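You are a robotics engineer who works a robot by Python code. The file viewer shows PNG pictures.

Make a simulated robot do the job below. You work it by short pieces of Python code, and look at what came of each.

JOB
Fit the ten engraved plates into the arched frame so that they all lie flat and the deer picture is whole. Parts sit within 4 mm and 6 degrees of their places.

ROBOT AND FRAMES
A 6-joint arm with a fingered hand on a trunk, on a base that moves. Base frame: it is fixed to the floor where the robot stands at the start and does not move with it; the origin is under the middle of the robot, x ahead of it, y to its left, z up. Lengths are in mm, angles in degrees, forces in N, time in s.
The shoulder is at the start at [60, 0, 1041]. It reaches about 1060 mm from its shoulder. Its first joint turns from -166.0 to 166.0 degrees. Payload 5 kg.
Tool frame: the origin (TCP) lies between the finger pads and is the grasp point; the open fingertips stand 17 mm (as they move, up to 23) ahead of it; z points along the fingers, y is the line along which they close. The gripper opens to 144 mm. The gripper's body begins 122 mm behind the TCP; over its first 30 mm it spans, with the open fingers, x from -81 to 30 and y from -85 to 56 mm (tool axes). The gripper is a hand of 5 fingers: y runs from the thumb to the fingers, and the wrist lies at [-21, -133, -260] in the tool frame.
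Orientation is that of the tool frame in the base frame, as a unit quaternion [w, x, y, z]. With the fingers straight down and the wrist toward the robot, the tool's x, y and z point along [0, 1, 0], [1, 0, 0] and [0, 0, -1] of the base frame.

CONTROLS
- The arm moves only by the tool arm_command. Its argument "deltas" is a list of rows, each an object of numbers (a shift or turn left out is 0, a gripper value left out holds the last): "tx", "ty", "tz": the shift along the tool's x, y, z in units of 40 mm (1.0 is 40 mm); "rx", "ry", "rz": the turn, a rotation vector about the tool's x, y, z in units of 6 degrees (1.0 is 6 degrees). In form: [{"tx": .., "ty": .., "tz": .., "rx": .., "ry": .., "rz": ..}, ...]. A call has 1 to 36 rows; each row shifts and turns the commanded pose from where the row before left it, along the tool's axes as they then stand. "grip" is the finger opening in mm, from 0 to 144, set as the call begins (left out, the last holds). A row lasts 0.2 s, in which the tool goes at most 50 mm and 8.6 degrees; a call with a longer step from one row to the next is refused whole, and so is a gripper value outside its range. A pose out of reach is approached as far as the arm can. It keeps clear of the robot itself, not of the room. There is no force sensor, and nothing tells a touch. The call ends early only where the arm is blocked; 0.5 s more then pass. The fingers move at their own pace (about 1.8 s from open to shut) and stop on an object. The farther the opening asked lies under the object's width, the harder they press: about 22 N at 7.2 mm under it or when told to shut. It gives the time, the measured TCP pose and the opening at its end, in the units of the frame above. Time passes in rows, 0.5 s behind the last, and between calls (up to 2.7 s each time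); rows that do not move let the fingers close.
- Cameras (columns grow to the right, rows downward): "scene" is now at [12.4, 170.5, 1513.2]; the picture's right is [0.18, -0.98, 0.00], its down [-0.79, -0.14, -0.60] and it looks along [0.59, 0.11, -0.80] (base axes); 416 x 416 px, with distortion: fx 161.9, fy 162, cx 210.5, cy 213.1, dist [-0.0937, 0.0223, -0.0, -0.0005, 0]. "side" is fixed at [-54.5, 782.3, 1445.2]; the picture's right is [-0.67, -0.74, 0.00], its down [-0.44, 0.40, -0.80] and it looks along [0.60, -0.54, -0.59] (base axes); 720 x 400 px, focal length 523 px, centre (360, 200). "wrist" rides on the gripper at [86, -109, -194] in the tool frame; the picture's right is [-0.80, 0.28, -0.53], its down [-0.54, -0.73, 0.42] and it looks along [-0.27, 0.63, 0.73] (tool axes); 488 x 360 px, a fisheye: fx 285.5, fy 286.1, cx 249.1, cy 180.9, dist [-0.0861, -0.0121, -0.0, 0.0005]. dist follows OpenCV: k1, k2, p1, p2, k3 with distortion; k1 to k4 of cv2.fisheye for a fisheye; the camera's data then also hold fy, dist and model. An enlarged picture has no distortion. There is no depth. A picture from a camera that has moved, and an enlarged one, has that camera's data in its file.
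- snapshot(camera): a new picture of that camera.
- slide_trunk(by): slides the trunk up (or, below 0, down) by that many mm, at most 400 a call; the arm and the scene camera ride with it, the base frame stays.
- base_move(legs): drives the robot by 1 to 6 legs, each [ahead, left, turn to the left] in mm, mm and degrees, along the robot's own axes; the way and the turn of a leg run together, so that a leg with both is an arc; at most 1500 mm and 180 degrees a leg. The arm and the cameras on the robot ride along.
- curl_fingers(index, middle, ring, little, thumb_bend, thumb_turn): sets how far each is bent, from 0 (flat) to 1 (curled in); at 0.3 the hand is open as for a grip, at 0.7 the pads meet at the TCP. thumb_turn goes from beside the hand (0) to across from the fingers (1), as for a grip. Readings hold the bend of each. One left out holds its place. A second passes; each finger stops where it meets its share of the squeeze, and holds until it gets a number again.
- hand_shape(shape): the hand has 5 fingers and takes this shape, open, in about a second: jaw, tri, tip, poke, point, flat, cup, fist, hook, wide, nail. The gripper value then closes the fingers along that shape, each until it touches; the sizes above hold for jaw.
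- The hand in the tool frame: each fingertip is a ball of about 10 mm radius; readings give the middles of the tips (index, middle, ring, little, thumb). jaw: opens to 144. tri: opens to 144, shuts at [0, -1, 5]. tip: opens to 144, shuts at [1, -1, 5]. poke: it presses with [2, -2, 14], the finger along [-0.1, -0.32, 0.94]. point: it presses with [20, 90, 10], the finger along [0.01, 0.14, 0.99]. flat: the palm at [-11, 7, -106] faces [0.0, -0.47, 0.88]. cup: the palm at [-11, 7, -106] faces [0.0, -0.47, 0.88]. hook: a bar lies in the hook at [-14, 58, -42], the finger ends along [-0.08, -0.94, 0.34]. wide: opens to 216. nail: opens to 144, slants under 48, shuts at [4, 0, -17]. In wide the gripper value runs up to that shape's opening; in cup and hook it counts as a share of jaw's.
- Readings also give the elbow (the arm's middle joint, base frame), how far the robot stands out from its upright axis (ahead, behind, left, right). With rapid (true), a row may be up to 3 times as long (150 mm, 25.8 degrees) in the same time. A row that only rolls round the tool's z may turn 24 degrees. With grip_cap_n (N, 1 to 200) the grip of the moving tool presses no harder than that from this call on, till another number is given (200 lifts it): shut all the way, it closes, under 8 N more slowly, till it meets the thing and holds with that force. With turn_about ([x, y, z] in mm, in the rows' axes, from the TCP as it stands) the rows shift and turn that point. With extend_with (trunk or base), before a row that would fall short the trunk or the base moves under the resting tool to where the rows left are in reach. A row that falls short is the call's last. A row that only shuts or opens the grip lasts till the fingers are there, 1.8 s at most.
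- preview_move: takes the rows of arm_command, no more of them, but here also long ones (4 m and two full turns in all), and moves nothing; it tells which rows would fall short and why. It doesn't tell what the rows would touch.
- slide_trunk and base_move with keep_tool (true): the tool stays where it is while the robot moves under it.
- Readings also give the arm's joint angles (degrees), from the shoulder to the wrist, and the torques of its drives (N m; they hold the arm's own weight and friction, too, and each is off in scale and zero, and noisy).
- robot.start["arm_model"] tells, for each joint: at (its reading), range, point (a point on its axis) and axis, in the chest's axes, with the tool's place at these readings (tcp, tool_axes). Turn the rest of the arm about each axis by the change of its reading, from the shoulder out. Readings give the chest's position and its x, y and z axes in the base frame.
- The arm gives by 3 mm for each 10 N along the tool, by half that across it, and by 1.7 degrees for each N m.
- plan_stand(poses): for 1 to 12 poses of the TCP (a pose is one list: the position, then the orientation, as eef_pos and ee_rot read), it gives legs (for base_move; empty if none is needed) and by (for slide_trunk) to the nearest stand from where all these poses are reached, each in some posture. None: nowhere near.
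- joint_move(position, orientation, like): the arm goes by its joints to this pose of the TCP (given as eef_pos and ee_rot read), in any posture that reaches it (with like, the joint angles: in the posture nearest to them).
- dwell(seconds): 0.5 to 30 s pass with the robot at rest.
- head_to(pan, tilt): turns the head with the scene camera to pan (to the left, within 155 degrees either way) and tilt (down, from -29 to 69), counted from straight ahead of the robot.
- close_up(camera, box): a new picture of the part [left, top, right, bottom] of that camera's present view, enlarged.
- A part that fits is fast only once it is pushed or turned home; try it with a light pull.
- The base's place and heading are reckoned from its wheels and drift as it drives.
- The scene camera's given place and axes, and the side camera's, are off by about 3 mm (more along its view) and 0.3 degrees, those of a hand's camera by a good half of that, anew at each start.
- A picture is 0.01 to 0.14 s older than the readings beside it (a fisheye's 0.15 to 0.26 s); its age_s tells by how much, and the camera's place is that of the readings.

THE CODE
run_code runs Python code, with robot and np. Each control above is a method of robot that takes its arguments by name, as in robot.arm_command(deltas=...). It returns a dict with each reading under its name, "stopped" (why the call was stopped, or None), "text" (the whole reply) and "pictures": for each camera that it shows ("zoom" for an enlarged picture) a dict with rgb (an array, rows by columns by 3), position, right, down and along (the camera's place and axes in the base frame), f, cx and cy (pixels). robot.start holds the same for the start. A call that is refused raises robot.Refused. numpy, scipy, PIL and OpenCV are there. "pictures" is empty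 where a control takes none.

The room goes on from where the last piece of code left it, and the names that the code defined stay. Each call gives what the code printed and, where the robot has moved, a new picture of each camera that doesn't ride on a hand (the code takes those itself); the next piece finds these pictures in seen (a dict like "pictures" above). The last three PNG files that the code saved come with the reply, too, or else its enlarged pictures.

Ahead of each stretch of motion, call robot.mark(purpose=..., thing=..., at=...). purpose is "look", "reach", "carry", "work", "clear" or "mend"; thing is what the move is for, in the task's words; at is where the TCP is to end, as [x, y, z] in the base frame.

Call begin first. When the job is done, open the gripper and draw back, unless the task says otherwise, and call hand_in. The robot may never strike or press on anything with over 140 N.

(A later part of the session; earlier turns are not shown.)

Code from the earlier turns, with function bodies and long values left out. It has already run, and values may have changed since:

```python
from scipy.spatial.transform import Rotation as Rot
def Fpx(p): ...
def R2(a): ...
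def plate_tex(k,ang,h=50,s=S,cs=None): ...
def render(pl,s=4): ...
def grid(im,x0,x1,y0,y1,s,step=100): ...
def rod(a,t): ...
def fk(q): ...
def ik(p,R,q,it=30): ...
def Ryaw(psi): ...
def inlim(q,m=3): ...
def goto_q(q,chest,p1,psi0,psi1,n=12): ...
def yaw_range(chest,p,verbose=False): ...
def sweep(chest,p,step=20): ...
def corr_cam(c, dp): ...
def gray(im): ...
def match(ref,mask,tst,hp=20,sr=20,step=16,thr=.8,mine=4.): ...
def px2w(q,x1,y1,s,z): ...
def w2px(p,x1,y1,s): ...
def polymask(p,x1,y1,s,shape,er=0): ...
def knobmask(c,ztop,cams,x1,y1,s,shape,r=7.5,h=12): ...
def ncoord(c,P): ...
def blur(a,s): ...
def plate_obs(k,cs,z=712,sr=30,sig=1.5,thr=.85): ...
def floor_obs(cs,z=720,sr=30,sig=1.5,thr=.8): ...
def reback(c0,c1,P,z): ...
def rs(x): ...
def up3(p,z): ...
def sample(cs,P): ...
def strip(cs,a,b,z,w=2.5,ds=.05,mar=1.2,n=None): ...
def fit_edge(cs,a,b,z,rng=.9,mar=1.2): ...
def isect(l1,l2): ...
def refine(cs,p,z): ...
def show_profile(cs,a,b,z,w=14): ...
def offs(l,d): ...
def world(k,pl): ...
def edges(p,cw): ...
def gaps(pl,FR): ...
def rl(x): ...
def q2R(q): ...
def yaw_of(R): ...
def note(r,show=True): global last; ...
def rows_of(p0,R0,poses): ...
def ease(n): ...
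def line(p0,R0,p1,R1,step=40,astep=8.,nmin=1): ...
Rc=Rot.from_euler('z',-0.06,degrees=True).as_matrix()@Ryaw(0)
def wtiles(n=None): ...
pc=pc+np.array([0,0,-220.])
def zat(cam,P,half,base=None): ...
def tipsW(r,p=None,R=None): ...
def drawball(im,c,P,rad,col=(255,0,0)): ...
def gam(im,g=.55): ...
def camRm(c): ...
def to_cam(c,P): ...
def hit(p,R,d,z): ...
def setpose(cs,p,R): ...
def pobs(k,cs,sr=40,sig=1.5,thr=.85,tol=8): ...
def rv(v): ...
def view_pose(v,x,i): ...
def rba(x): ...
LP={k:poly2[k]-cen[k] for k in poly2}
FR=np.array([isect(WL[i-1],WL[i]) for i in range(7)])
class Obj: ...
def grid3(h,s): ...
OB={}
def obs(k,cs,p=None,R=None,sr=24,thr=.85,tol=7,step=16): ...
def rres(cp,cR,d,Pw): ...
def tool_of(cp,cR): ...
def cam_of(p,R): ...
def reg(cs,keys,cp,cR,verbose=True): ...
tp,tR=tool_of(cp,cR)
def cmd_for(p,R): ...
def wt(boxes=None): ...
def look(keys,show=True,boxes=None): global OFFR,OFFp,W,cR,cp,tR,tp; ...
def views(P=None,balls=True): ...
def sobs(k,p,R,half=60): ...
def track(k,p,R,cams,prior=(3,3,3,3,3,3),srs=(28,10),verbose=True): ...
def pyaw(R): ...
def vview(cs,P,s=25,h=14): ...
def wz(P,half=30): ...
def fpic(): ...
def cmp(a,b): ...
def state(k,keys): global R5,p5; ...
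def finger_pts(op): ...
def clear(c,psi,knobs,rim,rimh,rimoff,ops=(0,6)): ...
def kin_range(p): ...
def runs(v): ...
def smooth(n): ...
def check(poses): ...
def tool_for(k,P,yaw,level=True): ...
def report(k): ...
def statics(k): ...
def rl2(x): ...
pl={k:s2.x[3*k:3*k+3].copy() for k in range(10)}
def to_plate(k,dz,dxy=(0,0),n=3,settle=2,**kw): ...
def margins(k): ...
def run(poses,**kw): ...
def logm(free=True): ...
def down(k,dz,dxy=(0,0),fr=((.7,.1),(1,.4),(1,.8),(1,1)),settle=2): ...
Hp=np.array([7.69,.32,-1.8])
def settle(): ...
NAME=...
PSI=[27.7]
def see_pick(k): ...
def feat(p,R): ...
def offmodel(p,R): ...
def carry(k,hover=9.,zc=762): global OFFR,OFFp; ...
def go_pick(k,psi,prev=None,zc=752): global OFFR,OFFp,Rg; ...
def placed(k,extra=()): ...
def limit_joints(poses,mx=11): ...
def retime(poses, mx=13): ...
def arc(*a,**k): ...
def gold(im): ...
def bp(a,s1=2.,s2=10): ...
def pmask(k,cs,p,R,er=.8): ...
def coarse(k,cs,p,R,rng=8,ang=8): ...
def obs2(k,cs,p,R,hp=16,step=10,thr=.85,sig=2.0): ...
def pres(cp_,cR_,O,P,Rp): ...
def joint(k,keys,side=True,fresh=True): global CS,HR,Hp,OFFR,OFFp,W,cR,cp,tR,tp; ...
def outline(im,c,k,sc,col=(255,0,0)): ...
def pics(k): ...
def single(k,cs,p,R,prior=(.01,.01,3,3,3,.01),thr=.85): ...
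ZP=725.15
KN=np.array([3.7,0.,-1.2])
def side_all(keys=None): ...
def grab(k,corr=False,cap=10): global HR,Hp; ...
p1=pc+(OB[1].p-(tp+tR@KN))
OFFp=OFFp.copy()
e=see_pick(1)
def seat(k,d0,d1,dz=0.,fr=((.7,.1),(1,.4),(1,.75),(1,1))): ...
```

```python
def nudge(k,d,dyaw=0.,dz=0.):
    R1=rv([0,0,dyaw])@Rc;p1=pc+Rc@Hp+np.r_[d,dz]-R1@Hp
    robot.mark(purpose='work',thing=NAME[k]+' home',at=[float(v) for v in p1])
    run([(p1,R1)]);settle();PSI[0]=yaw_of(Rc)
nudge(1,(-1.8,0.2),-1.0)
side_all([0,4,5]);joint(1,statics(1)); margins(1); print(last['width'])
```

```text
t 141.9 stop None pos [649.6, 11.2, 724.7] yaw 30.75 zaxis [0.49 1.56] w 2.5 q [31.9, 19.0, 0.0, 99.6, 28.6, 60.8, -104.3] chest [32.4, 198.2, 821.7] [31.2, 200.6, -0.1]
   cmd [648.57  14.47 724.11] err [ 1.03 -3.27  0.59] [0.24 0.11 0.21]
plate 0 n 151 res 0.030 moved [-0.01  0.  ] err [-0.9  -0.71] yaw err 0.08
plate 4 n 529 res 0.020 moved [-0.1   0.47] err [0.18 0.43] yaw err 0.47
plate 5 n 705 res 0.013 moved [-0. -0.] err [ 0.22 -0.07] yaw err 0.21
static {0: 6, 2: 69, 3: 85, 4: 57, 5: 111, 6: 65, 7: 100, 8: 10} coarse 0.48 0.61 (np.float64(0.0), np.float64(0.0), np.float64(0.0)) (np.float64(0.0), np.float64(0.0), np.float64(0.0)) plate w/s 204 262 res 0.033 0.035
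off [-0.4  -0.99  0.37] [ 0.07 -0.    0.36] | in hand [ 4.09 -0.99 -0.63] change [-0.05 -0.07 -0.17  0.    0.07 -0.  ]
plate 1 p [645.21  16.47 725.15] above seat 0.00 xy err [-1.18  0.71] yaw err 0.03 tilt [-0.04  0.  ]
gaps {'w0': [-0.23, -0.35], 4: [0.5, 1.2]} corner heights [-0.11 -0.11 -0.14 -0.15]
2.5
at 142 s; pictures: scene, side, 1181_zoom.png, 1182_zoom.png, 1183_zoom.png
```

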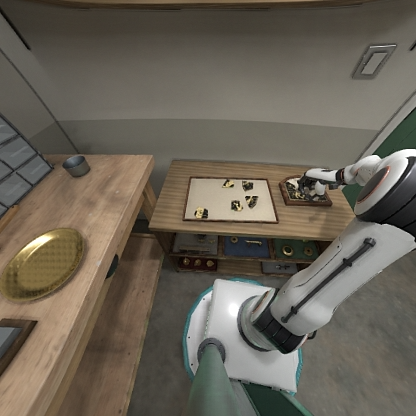

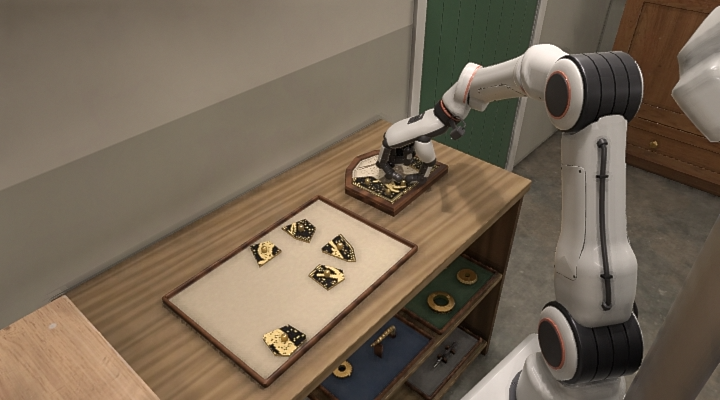

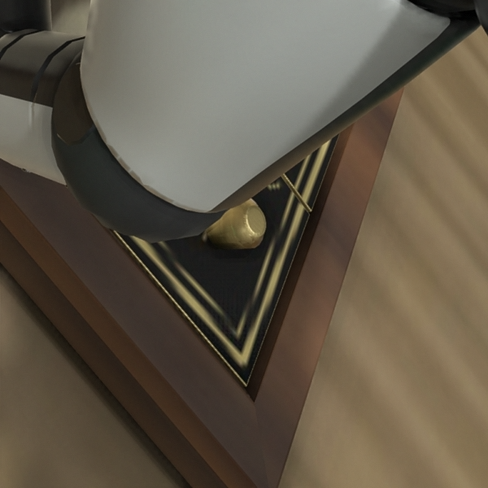

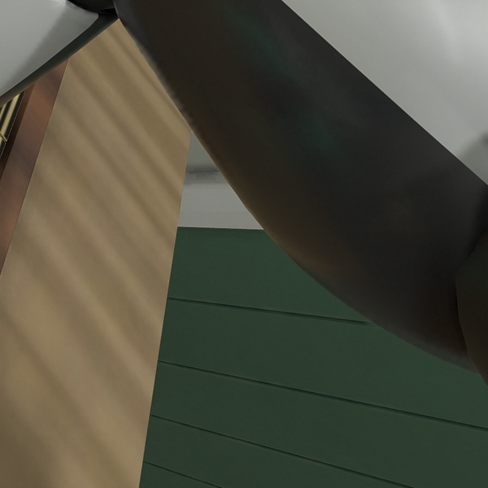

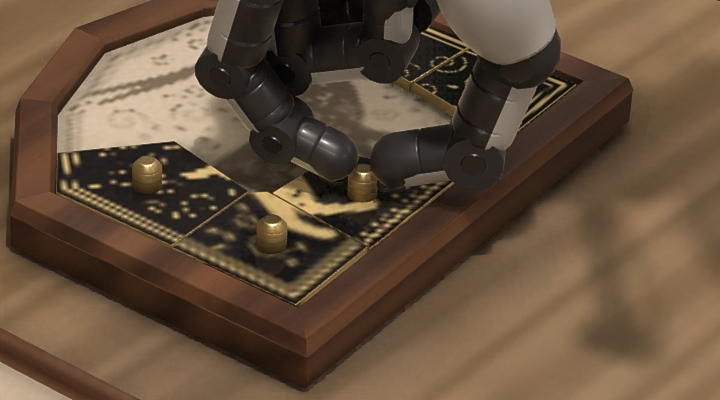

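```python
PSI[0]=yaw_of(Rc)
ok=go_pick(6,-135,prev=1)
if ok:
    OB[1].state='placed'; side_all(); e=see_pick(6); pics(6)
```

```text
rows 33 qmin [ -26.   -6.   88.  -64.   26. -103.] qmax [ 31.  27. 125.  29. 129. 120.] max step [ 5.  4.  5. 10.  9. 13.]
every row is in reach
t 143.9 stop None pos [649.4, 10.8, 724.7] yaw 30.76 zaxis [0.59 1.51] w 19.8 q [31.9, 19.0, 0.0, 99.5, 28.5, 60.9, -104.4] chest [32.4, 198.2, 821.7] [31.1, 200.6, -0.1]
   cmd [648.57  14.47 724.11] err [ 0.83 -3.67  0.59] [0.18 0.01 0.21]
t 151.6 stop None pos [534.5, 337.9, 712.9] yaw -134.77 zaxis [-0.09 -0.21] w 19.8 q [-25.4, 26.6, 0.0, 89.9, -54.2, 122.4, 119.9] chest [31.0, 199.7, 820.8] [31.2, 200.6, -0.1]
   cmd [534.38 341.26 712.54] err [ 0.12 -3.36  0.36] [-0.21  0.09  0.23]
pred off [ 1.43 -0.6   0.54]
plate 0 n 273 res 0.018 moved [-0.    0.01] err [-0.9 -0.7] yaw err 0.02
plate 1 n 412 res 0.018 moved [-0.02 -0.06] err [-1.19  0.65] yaw err 0.10
plate 4 n 532 res 0.014 moved [0. 0.] err [0.18 0.43] yaw err 0.48
plate 5 n 705 res 0.013 moved [-0.  0.] err [ 0.22 -0.06] yaw err 0.21
plate 9 hidden
reg {2: 77, 3: 98, 6: 28, 7: 114, 8: 90} res 0.046 [ 0.04  0.17  0.37  0.18  0.17 -0.59]
tool [535.5  340.06 712.89] off [ 1.12 -1.2   0.35] [0.04 0.17 0.37]
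knob in tool [ 3.49 -0.61 -1.4 ] err [-0.21 -0.61 -0.2 ] tool tilt [-0.17  0.04]
at 152 s; pictures: scene, side, a.png, b.png
```

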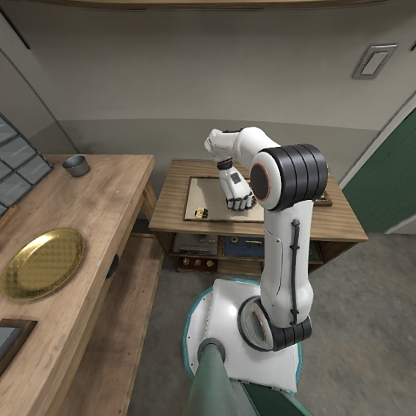

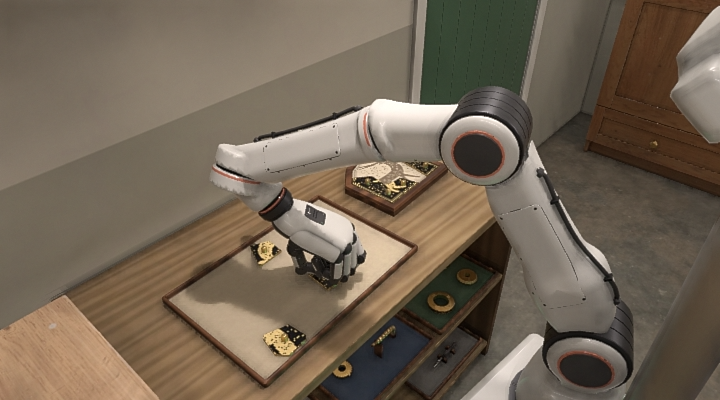

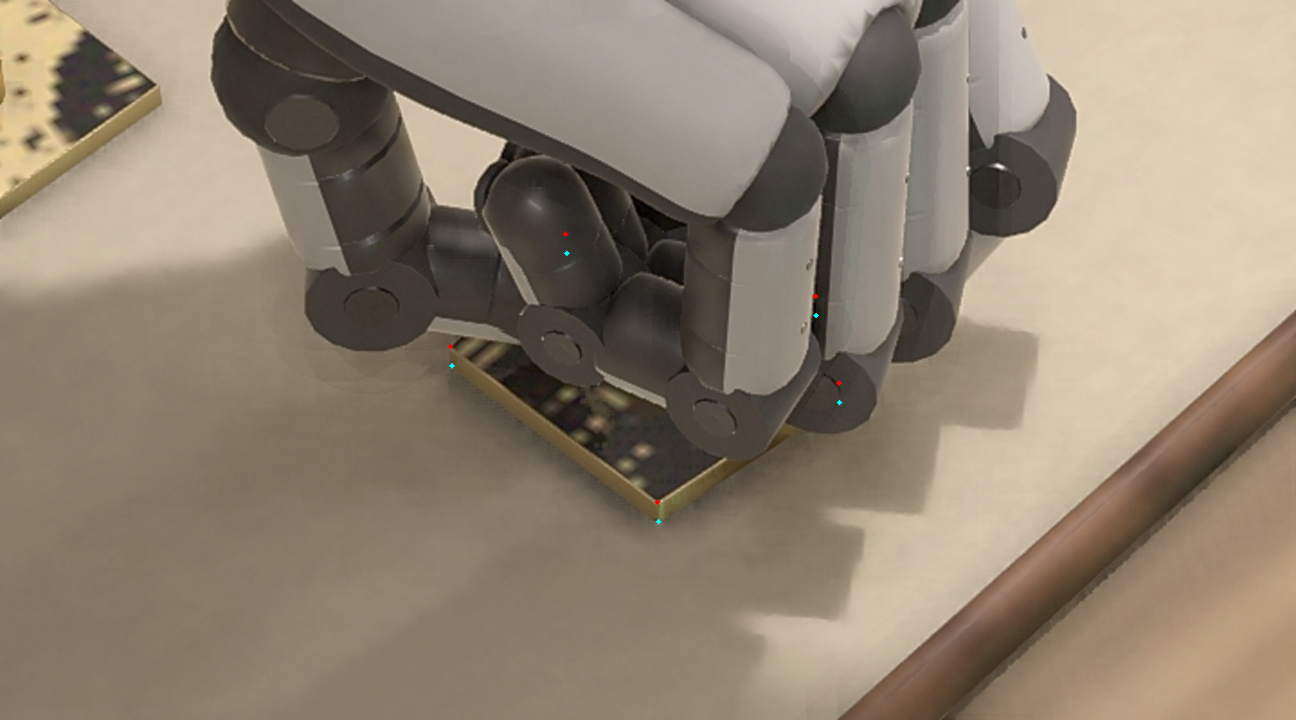

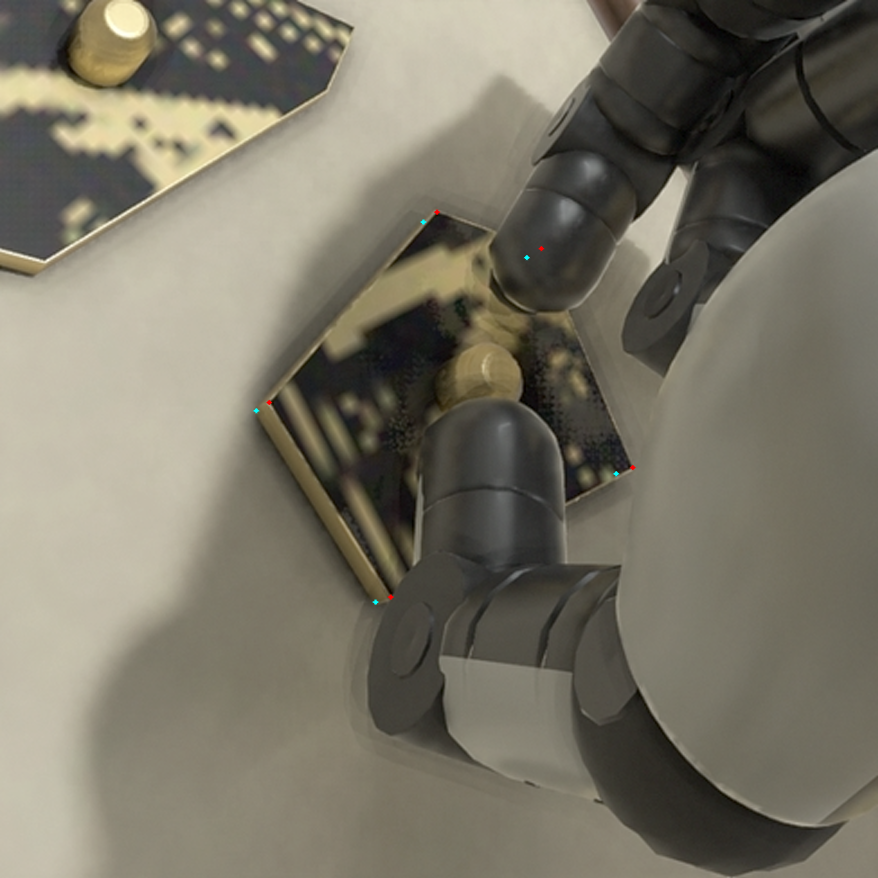

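```python
w=grab(6,corr=False,cap=10); print('width',w)
if 1.0<w<6 and carry(6,9.5):
    side_all(); joint(6,statics(6)); margins(6); pics(6)
```

```text
t 154.1 stop None pos [534.5, 337.3, 712.6] yaw -134.77 zaxis [-0.09 -0.21] w 3.0 q [-25.4, 26.5, 0.0, 89.8, -54.2, 122.4, 119.8] chest [30.9, 199.7, 820.8] [31.2, 200.6, -0.1]
   cmd [534.38 341.26 712.54] err [ 0.12 -3.96  0.06] [-0.21  0.09  0.23]
[5.1, 11.7, -15.8] [2.4, -14.9, -17.5]
width 3.0
rows 34 qmin [ -26.   -4.   85.  -64.   29. -113.] qmax [ 35.  27. 122.  25. 130. 119.] max step [ 4.  5.  6.  9.  9. 13.]
every row is in reach
t 162.1 stop None pos [665.5, -35.0, 734.6] yaw 39.43 zaxis [ 0.11 -0.31] w 2.8 q [34.7, 26.9, 0.0, 86.2, 20.5, 73.0, -112.6] chest [31.2, 198.5, 822.3] [31.2, 200.6, -0.1]
   cmd [665.46 -33.43 732.71] err [ 0.04 -1.57  1.89] [-0.25  0.06  0.04]
psi 39.39691579214218 pred off [-0.58 -0.74  0.85] width 2.8
plate 0 n 77 res 0.018 moved [ 0.03 -0.09] err [-0.87 -0.79] yaw err 0.04
plate 1 n 414 res 0.022 moved [-0.  0.] err [-1.19  0.65] yaw err 0.06
plate 4 n 532 res 0.015 moved [ 0. -0.] err [0.19 0.43] yaw err 0.48
plate 5 n 705 res 0.013 moved [-0. -0.] err [ 0.22 -0.07] yaw err 0.21
plate 9 hidden
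static {'F': 46, 1: 81, 2: 70, 3: 87, 4: 57, 5: 114, 7: 101, 8: 88} coarse 0.47 0.50 (np.float64(-5.0), np.float64(1.5), np.float64(0.0)) (np.float64(-5.0), np.float64(2.25), np.float64(-1.5)) plate w/s 230 273 res 0.032 0.055
off [-1.29 -0.65  1.52] [-0.19 -0.04  0.03] | in hand [ 4.02 -0.28 -0.03] change [-0.28 -1.6   5.45  0.53 -0.28  1.07]
plate 6 p [661.4  -31.16 734.23] above seat 9.08 xy err [-1.27  0.32] yaw err -5.42 tilt [-1.22  1.3 ]
gaps {'w0': [-2.01, 1.34], 0: [-0.31, 4.97], 1: [-0.87, 3.97]} corner heights [ 8.76  7.92  8.59  9.3  10.1 ]
at 163 s; pictures: scene, side, a.png, b.png
```

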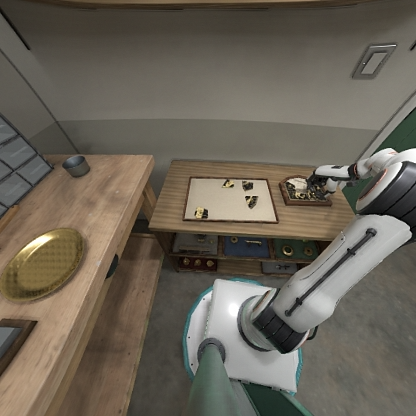

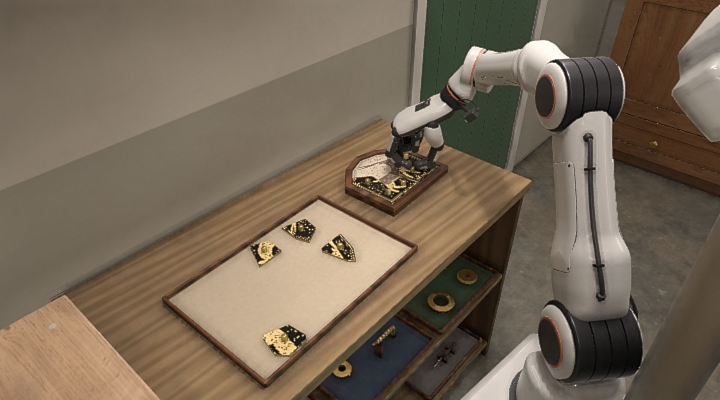

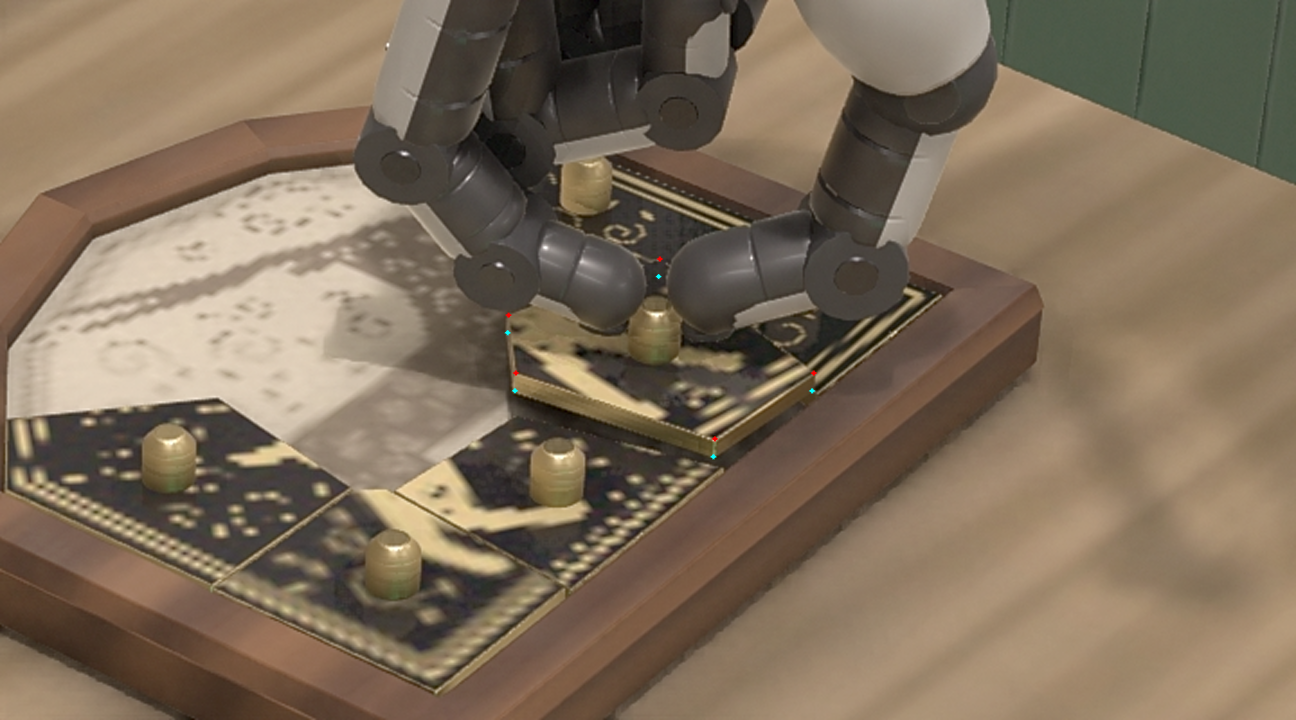

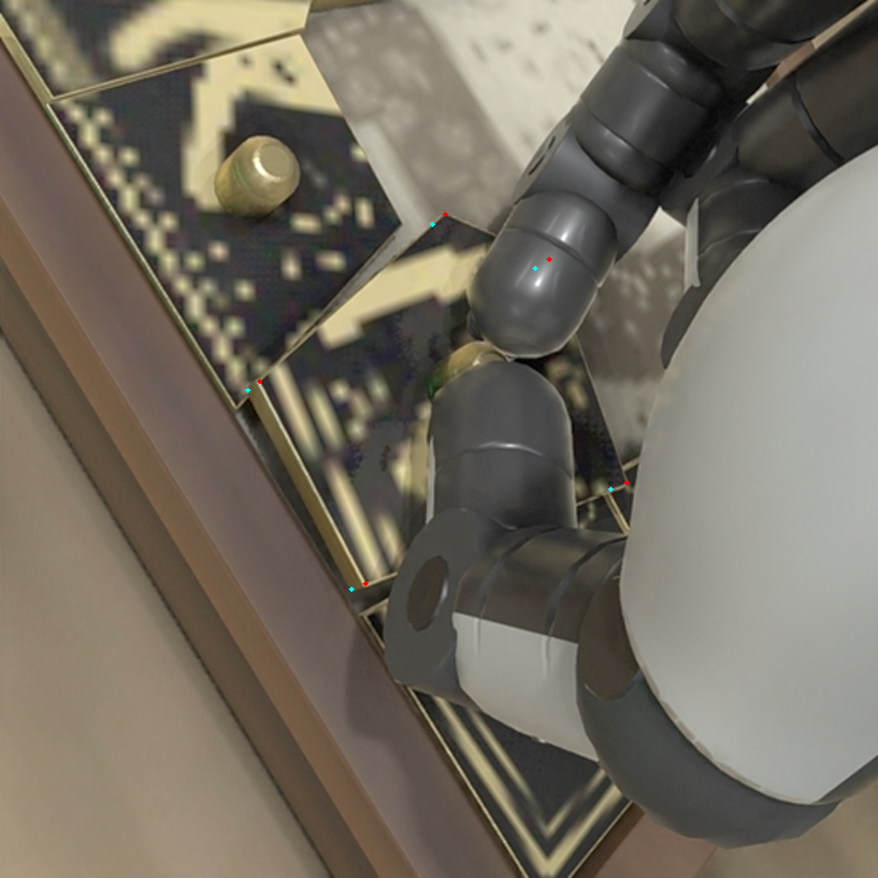

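```python
def polyat(k,d=(0,0),dy=0.): return (up3(LP[k],0)@rv([0,0,pl[k][0]+dy]).T)[:,:2]+pl[k][1:]+np.array(d)
def polynow(m): return (up3(LP[m],0)@OB[m].R.T+OB[m].p)[:,:2]
def sep(A,B):
    s=-1e9
    for P,Q in ((A,B),(B,A)):
        for a,b,n in edges(P,1): s=max(s,((Q-a)@n).min())
    return s
def gaps_at(k,d=(0,0),dy=0.):
    A=polyat(k,d,dy);g={'w':min(((c-A)@n).min() for c,_,n in edges(FR,1))}
    for m in range(10):
        if m!=k and OB[m].state=='placed':
            s=sep(A,polynow(m))
            if s<12: g[m]=s
    return g
def best_off(k,rs=(1,2,3,4,6)):
    for r in rs:
        best=max(((min(gaps_at(k,(x,y)).values()),x,y) for x in np.arange(-r,r+.01,r/8) for y in np.arange(-r,r+.01,r/8) if x*x+y*y<=r*r+1e-6))
        print(r,np.round(best,2),{a:round(b,2) for a,b in gaps_at(k,best[1:]).items()})
best_off(6)
print(gaps_at(6,(-.9,-.2)))
```

```text
1 [1.52 0.88 0.38] {'w': np.float64(1.59), 0: np.float64(2.41), 1: np.float64(2.19), 9: np.float64(1.52)}
2 [1.9  1.75 0.75] {'w': np.float64(2.52), 0: np.float64(2.82), 1: np.float64(2.19), 9: np.float64(1.9)}
3 [2.19 2.62 1.12] {'w': np.float64(3.44), 0: np.float64(3.22), 1: np.float64(2.19), 9: np.float64(2.28)}
4 [2.19 3.5  1.5 ] {'w': np.float64(4.37), 0: np.float64(3.63), 1: np.float64(2.19), 9: np.float64(2.66)}
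6 [2.67 5.25 1.5 ] {'w': np.float64(6.09), 0: np.float64(3.7), 1: np.float64(2.87), 9: np.float64(2.67)}
{'w': np.float64(-0.2490120607132501), 0: np.float64(1.7690163522034972), 1: np.float64(2.0298474734314884), 9: np.float64(1.0843159386760022)}
at 163 s; pictures: none, as the robot has not moved
```

```python
seat(6,(3.5,1.0),(-1.0,-0.5),fr=((.55,.05),(1,.2),(1,.5),(1,.85),(1,1)))
side_all();joint(6,statics(6)); margins(6); print(last['width'])
```

```text
t 164.3 stop None pos [665.9, -36.4, 723.7] yaw 44.72 zaxis [-1.32  1.3 ] w 2.7 q [35.0, 31.1, 0.0, 81.3, 17.6, 79.8, -117.7] chest [31.2, 198.5, 822.3] [31.2, 200.6, -0.1]
   cmd [665.99 -33.98 723.5 ] err [-0.09 -2.42  0.2 ] [ 0.15  0.18 -0.1 ]
plate 0 poor 57 0.03380593386175247
plate 1 n 412 res 0.018 moved [0. 0.] err [-1.19  0.66] yaw err 0.09
plate 4 n 532 res 0.015 moved [-0.  0.] err [0.18 0.43] yaw err 0.48
plate 5 n 705 res 0.013 moved [-0.  0.] err [ 0.22 -0.06] yaw err 0.21
plate 9 n 271 res 0.025 moved [-0.08  0.01] err [-0.4 -0.7] yaw err -0.05
static {'F': 22, 1: 81, 2: 70, 3: 87, 4: 57, 5: 112, 7: 100, 8: 89} coarse 0.48 0.50 (np.float64(1.0), np.float64(0.25), np.float64(-0.25)) (np.float64(1.0), np.float64(0.25), np.float64(0.0)) plate w/s 241 276 res 0.027 0.050
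off [-0.47 -1.06  1.38] [ 0.04  0.03 -0.07] | in hand [ 4.44 -0.34 -0.21] change [-0.16  0.   -1.48  0.42 -0.06 -0.19]
plate 6 p [662.16 -32.13 725.22] above seat 0.07 xy err [-0.5  -0.65] yaw err 1.37 tilt [-0.07 -0.38]
gaps {'w0': [0.52, -0.28], 0: [2.03, 0.78], 1: [3.21, 2.2]} corner heights [-0.25 -0.02  0.17  0.11 -0.18]
2.7
at 165 s; pictures: scene, side, 1263_zoom.png, 1264_zoom.png, 1265_zoom.png
```

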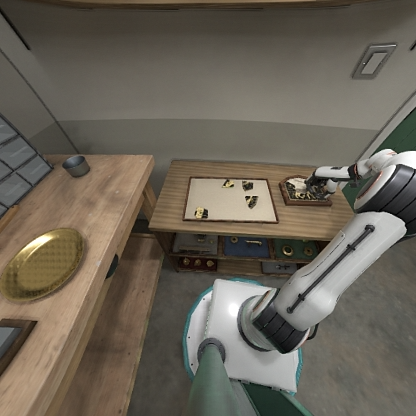

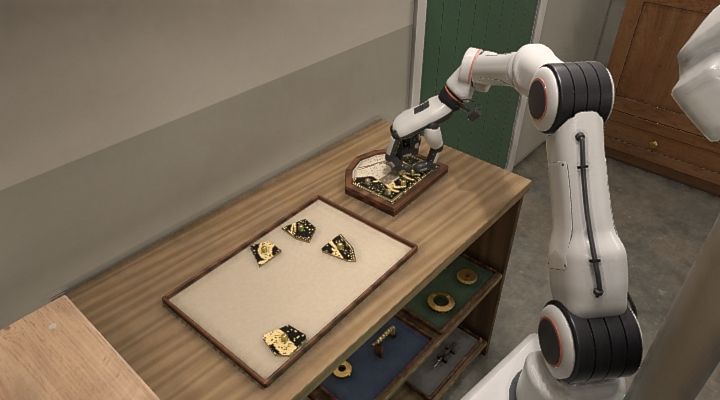

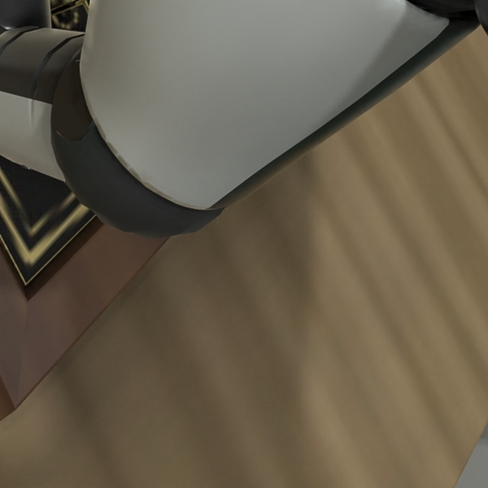

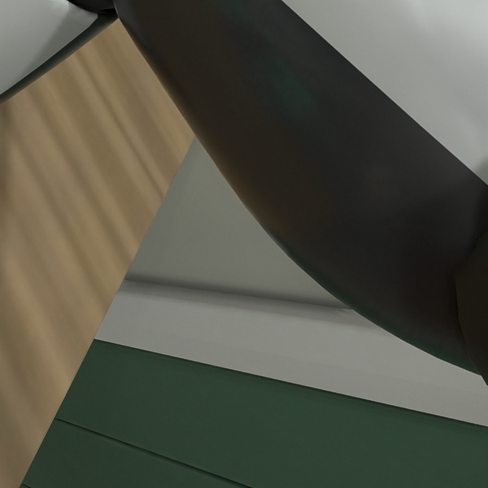

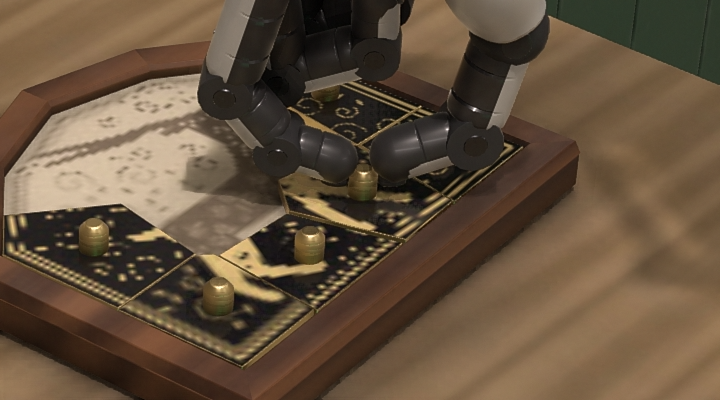

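```python
OB[6].state='placed'
for k in (7,3,2,8): print(k,{a:round(float(b),2) for a,b in gaps_at(k).items()})
OB[6].state='held'
for k in (7,3,2,8): print(k,np.round(polyat(k),1).tolist())
```

```text
7 {'w': 0.5, 9: 2.07}
3 {'w': 0.63, 5: 0.95}
2 {'w': 17.69, 0: 3.02, 6: 1.09, 9: 1.85}
8 {'w': 49.36, 1: 2.34, 4: 1.09, 5: 1.09, 6: 1.58}
7 [[738.2, 7.6], [795.5, 21.1], [797.0, 17.2], [790.2, -33.7], [771.5, -66.3], [759.0, -56.2], [734.9, -0.2]]
3 [[795.0, 22.2], [738.4, 9.0], [723.9, 45.9], [749.5, 86.8], [774.5, 64.2]]
2 [[690.5, -55.8], [694.1, -14.3], [733.8, -0.9], [757.7, -56.1]]
8 [[676.7, 47.9], [722.9, 45.3], [737.4, 8.1], [733.9, 0.5], [693.9, -13.2], [674.9, 0.7], [672.0, 42.3]]
at 165 s; pictures: none, as the robot has not moved
```

```python
PSI[0]=yaw_of(Rc)
ok=go_pick(7,-40,prev=6)
if ok:
    OB[6].state='placed'; side_all(); e=see_pick(7); pics(7)
```

```text
rows 24 qmin [ -20.   -6.   81.  -61.   28. -117.] qmax [ 35.  30. 125.  26.  81.  78.] max step [ 5.  6.  8. 10.  9. 13.]
every row is in reach
t 166.3 stop None pos [665.7, -36.4, 723.7] yaw 44.72 zaxis [-1.32  1.3 ] w 18.9 q [35.0, 31.1, 0.0, 81.2, 17.5, 79.9, -117.6] chest [31.1, 198.5, 822.3] [31.1, 200.6, -0.1]
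   cmd [665.99 -33.98 723.5 ] err [-0.29 -2.42  0.2 ] [ 0.15  0.18 -0.1 ]
t 172.1 stop None pos [580.4, 262.5, 712.6] yaw -39.84 zaxis [-0.06 -0.15] w 18.9 q [-19.5, -0.2, 0.0, 125.2, -61.2, 52.4, 77.0] chest [31.3, 199.8, 821.6] [31.1, 200.6, -0.1]
   cmd [580.89 265.38 712.34] err [-0.49 -2.88  0.26] [-0.15  0.06  0.16]
pred off [-0.73 -0.4   0.74]
plate 0 hidden
plate 1 n 134 res 0.025 moved [-0.    0.01] err [-1.19  0.66] yaw err 0.10
plate 4 n 271 res 0.021 moved [ 0.   -0.01] err [0.19 0.41] yaw err 0.42
plate 5 hidden
plate 6 hidden
plate 9 hidden
reg {2: 81, 3: 104, 7: 43} res 0.018 [-0.24  0.14  0.4  -1.21 -0.07 -0.4 ]
tool [579.41 264.28 713.18] off [-1.47 -1.1   0.85] [-0.24  0.14  0.4 ]
knob in tool [ 4.71  0.15 -1.12] err [1.01 0.15 0.08] tool tilt [-0.14 -0.24]
at 173 s; pictures: scene, side, a.png, b.png
```

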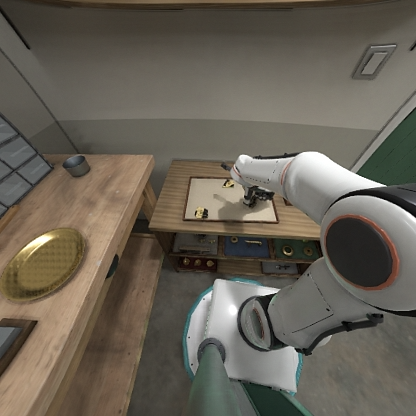

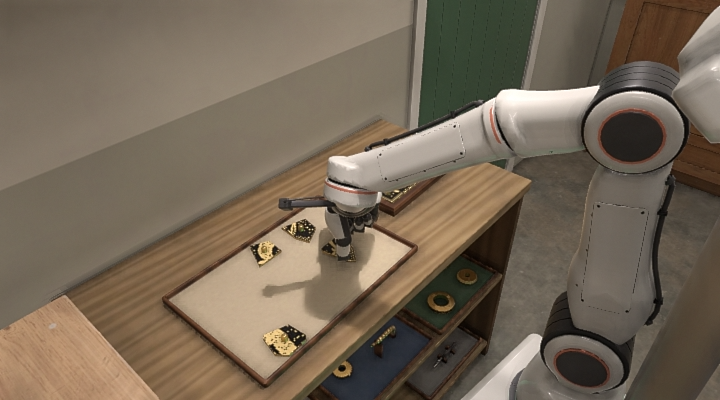

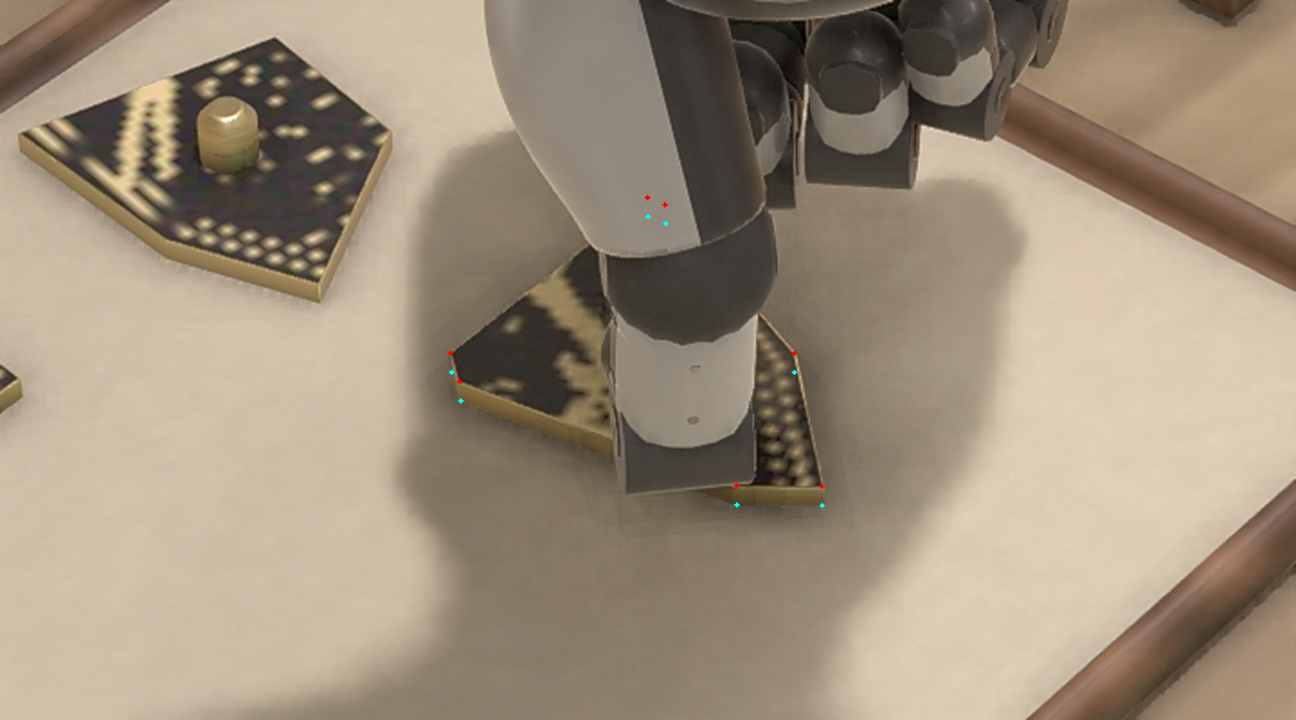

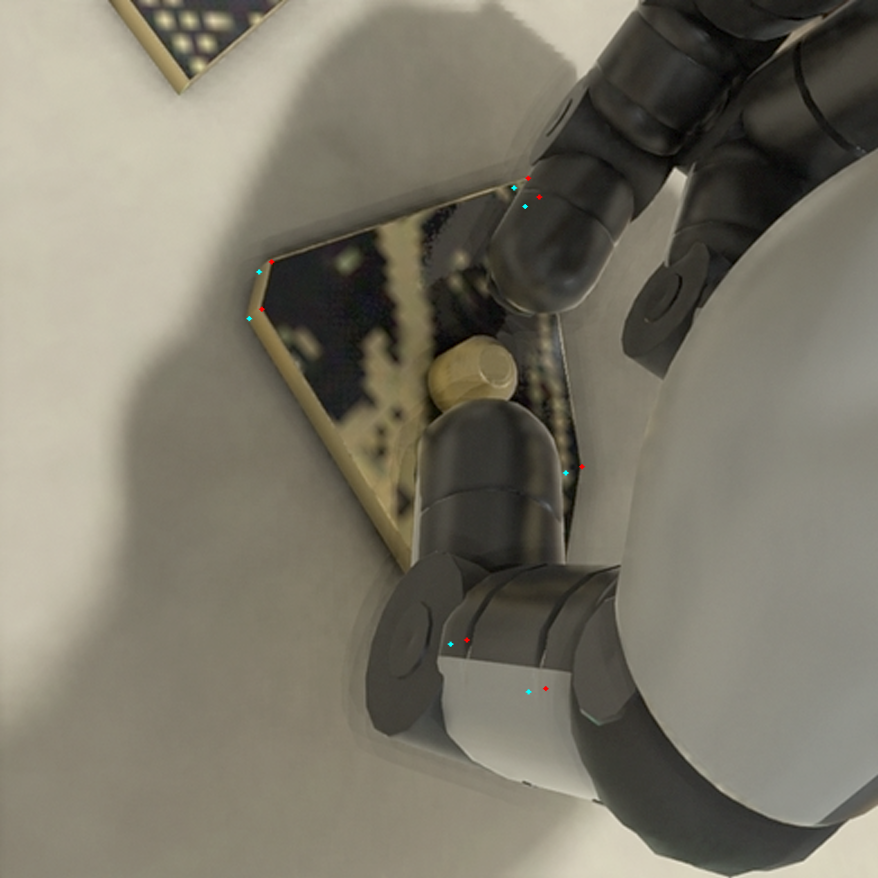

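```python
w=grab(7,corr=False,cap=10); print('width',w)
if 1.0<w<6 and carry(7,10):
    side_all(); joint(7,statics(7)); margins(7); pics(7); best_off(7)
```

```text
t 175.4 stop None pos [580.3, 262.2, 713.1] yaw -39.84 zaxis [-0.06 -0.15] w 2.9 q [-19.5, -0.3, 0.0, 125.2, -61.2, 52.4, 76.9] chest [31.2, 199.8, 821.6] [31.2, 200.6, -0.1]
   cmd [580.89 265.38 712.34] err [-0.59 -3.18  0.76] [-0.15  0.06  0.16]
[5.1, 11.0, -15.2] [3.1, -15.1, -18.0]
width 2.9
rows 24 qmin [ -20.   -5.   47.  -61.   30. -118.] qmax [ 29.  49. 125.  23.  96.  76.] max step [ 5.  7. 12. 10. 11. 14.]
every row is in reach
t 181.1 stop None pos [774.5, -21.3, 734.5] yaw 53.89 zaxis [ 0.22 -0.07] w 0.9 q [28.7, 49.8, 0.0, 49.0, 9.5, 93.5, -117.6] chest [32.1, 198.8, 822.1] [31.2, 200.6, -0.1]
   cmd [773.19 -18.49 733.44] err [ 1.31 -2.81  1.06] [0.06 0.03 0.  ]
psi 53.89105470322333 pred off [-0.82 -0.86  0.91] width 0.9
plate 0 n 291 res 0.020 moved [-0.01  0.04] err [-0.88 -0.74] yaw err 0.08
plate 1 n 412 res 0.016 moved [ 0.   -0.01] err [-1.19  0.66] yaw err 0.08
plate 4 n 532 res 0.018 moved [0.   0.02] err [0.19 0.43] yaw err 0.49
plate 5 n 705 res 0.015 moved [0. 0.] err [ 0.22 -0.06] yaw err 0.21
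plate 6 n 455 res 0.015 moved [-0.19 -0.12] err [-0.7  -0.77] yaw err 0.87
plate 9 n 409 res 0.016 moved [0.01 0.02] err [-0.39 -0.68] yaw err 0.04
static {'F': 130, 0: 38, 1: 79, 2: 72, 3: 89, 4: 65, 5: 116, 6: 88, 8: 87, 9: 54} coarse 0.30 0.27 (np.float64(-4.0), np.float64(-0.75), np.float64(2.75)) (np.float64(-2.0), np.float64(3.0), np.float64(3.25)) plate w/s 285 382 res 0.027 0.042
off [ 0.09 -1.72  0.77] [-0.09  0.01  0.08] | in hand [ 5.28 -0.76  0.71] change [ 1.2  -5.61  3.83  0.58 -0.76  1.53]
plate 7 p [768.56 -17.72 733.47] above seat 8.32 xy err [-0.   -1.14] yaw err -3.76 tilt [-3.68  4.46]
gaps {'w4': [-0.44, 0.24], 'w3': [-2.36, 1.23], 'w2': [-0.06, 2.69], 9: [-1.07, -0.01]} corner heights [ 4.34  7.32  7.71 10.97 12.08 10.48  4.69]
1 [ 1.37 -1.    0.  ] {'w': np.float64(1.37), 9: np.float64(1.37)}
2 [ 1.58 -1.5   0.75] {'w': np.float64(1.58), 9: np.float64(1.64)}
3 [ 1.76 -2.25  1.88] {'w': np.float64(1.76), 9: np.float64(2.05)}
4 [ 2.06 -3.    2.5 ] {'w': np.float64(2.17), 9: np.float64(2.06)}
6 [ 2.3  -3.75  3.75] {'w': np.float64(2.3), 9: np.float64(2.56)}
at 182 s; pictures: scene, side, a.png, b.png
```

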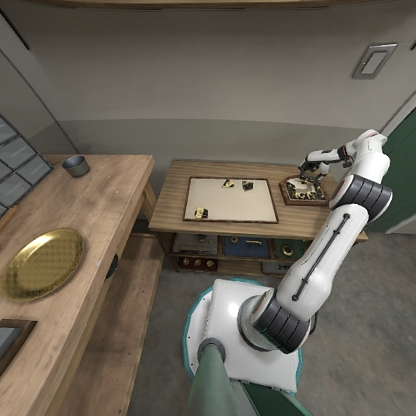

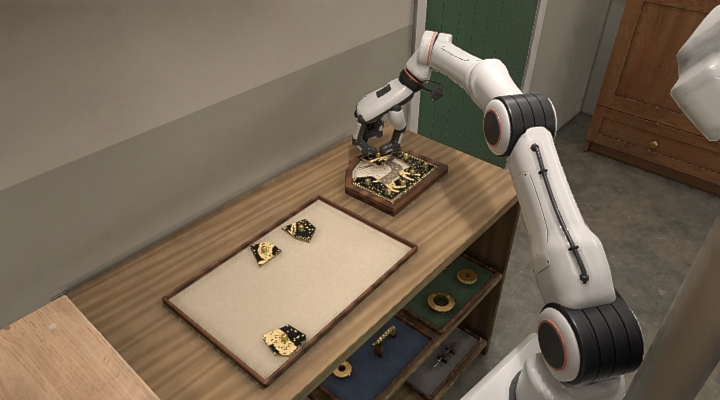

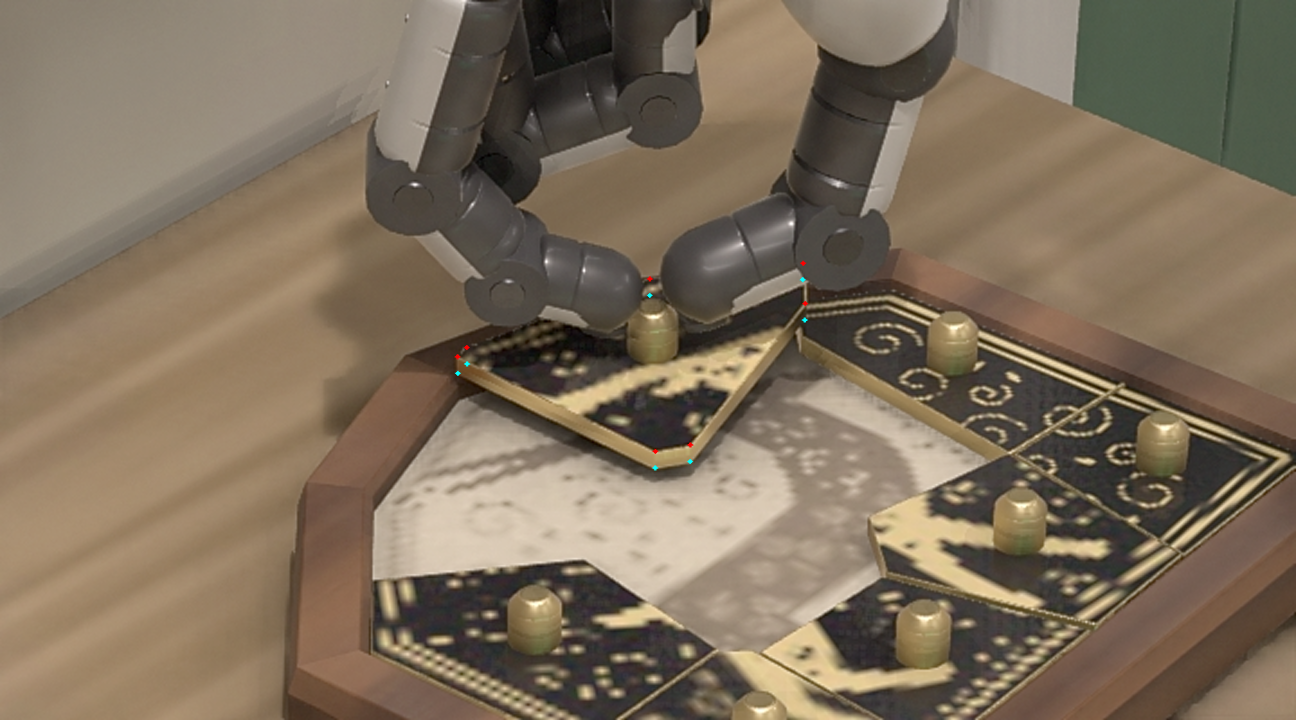

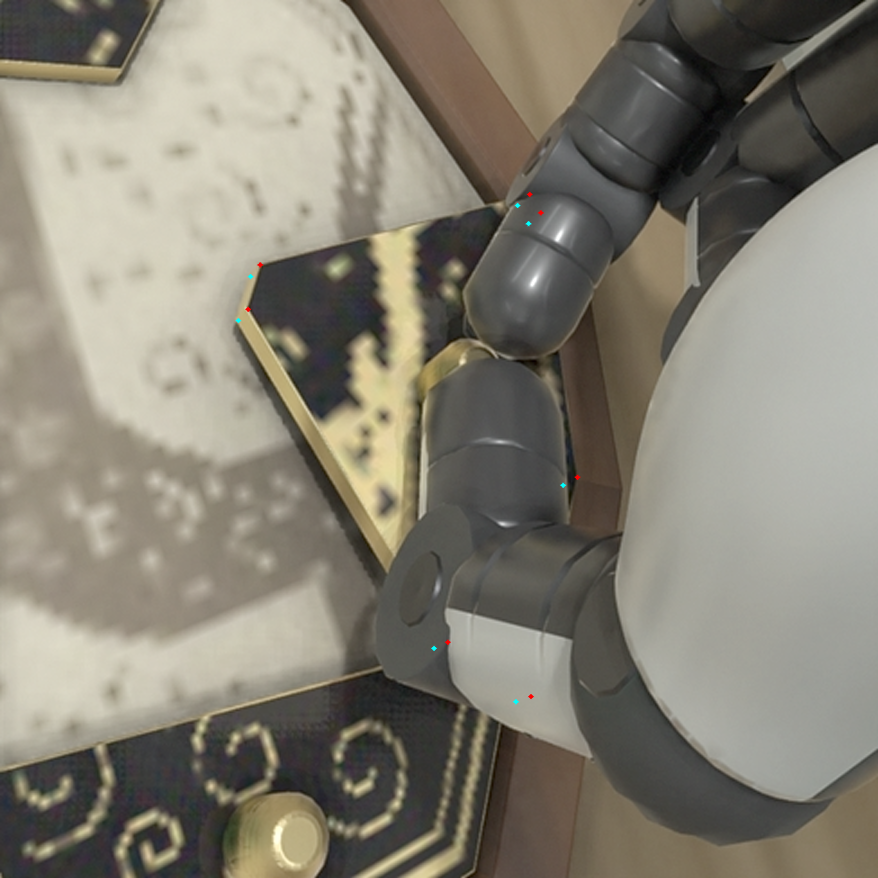

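```python
seat(7,(-3.3,2.6),(0.6,-0.2),fr=((.5,0),(1,.1),(1,.45),(1,.85),(1,1)))
side_all([9,6]);joint(7,statics(7)); margins(7); print(last['width']);pics(7)
```

```text
t 183.3 stop None pos [773.6, -20.0, 725.0] yaw 57.86 zaxis [-3.75  3.94] w 1.3 q [29.1, 61.0, 0.0, 31.5, 3.0, 109.9, -121.5] chest [32.2, 198.7, 822.1] [31.1, 200.6, -0.1]
   cmd [773.97 -17.27 724.62] err [-0.37 -2.73  0.38] [-0.15  0.04  0.27]
plate 9 n 385 res 0.020 moved [-0. -0.] err [-0.39 -0.68] yaw err 0.02
plate 6 n 455 res 0.014 moved [ 0.   -0.02] err [-0.69 -0.79] yaw err 0.88
static {'F': 132, 0: 42, 1: 78, 2: 72, 3: 90, 4: 65, 5: 115, 6: 87, 8: 80, 9: 54} coarse 0.35 0.45 (np.float64(-1.0), np.float64(0.0), np.float64(0.25)) (np.float64(-1.0), np.float64(-0.25), np.float64(0.0)) plate w/s 301 433 res 0.028 0.047
off [-0.61 -0.9   0.69] [-0.3  -0.03  0.34] | in hand [ 5.35 -0.72  0.66] change [-0.33  0.2   0.28  0.07  0.03 -0.05]
plate 7 p [768.42 -15.92 725.11] above seat -0.04 xy err [-0.14  0.65] yaw err -0.05 tilt [-0.02 -0.16]
gaps {'w4': [0.38, 0.79], 'w3': [0.77, 0.91], 'w2': [0.95, 1.22], 9: [2.42, 2.45]} corner heights [-0.11 -0.05 -0.06 -0.2  -0.3  -0.28 -0.13]
1.3
at 184 s; pictures: scene, side, a.png, b.png
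```

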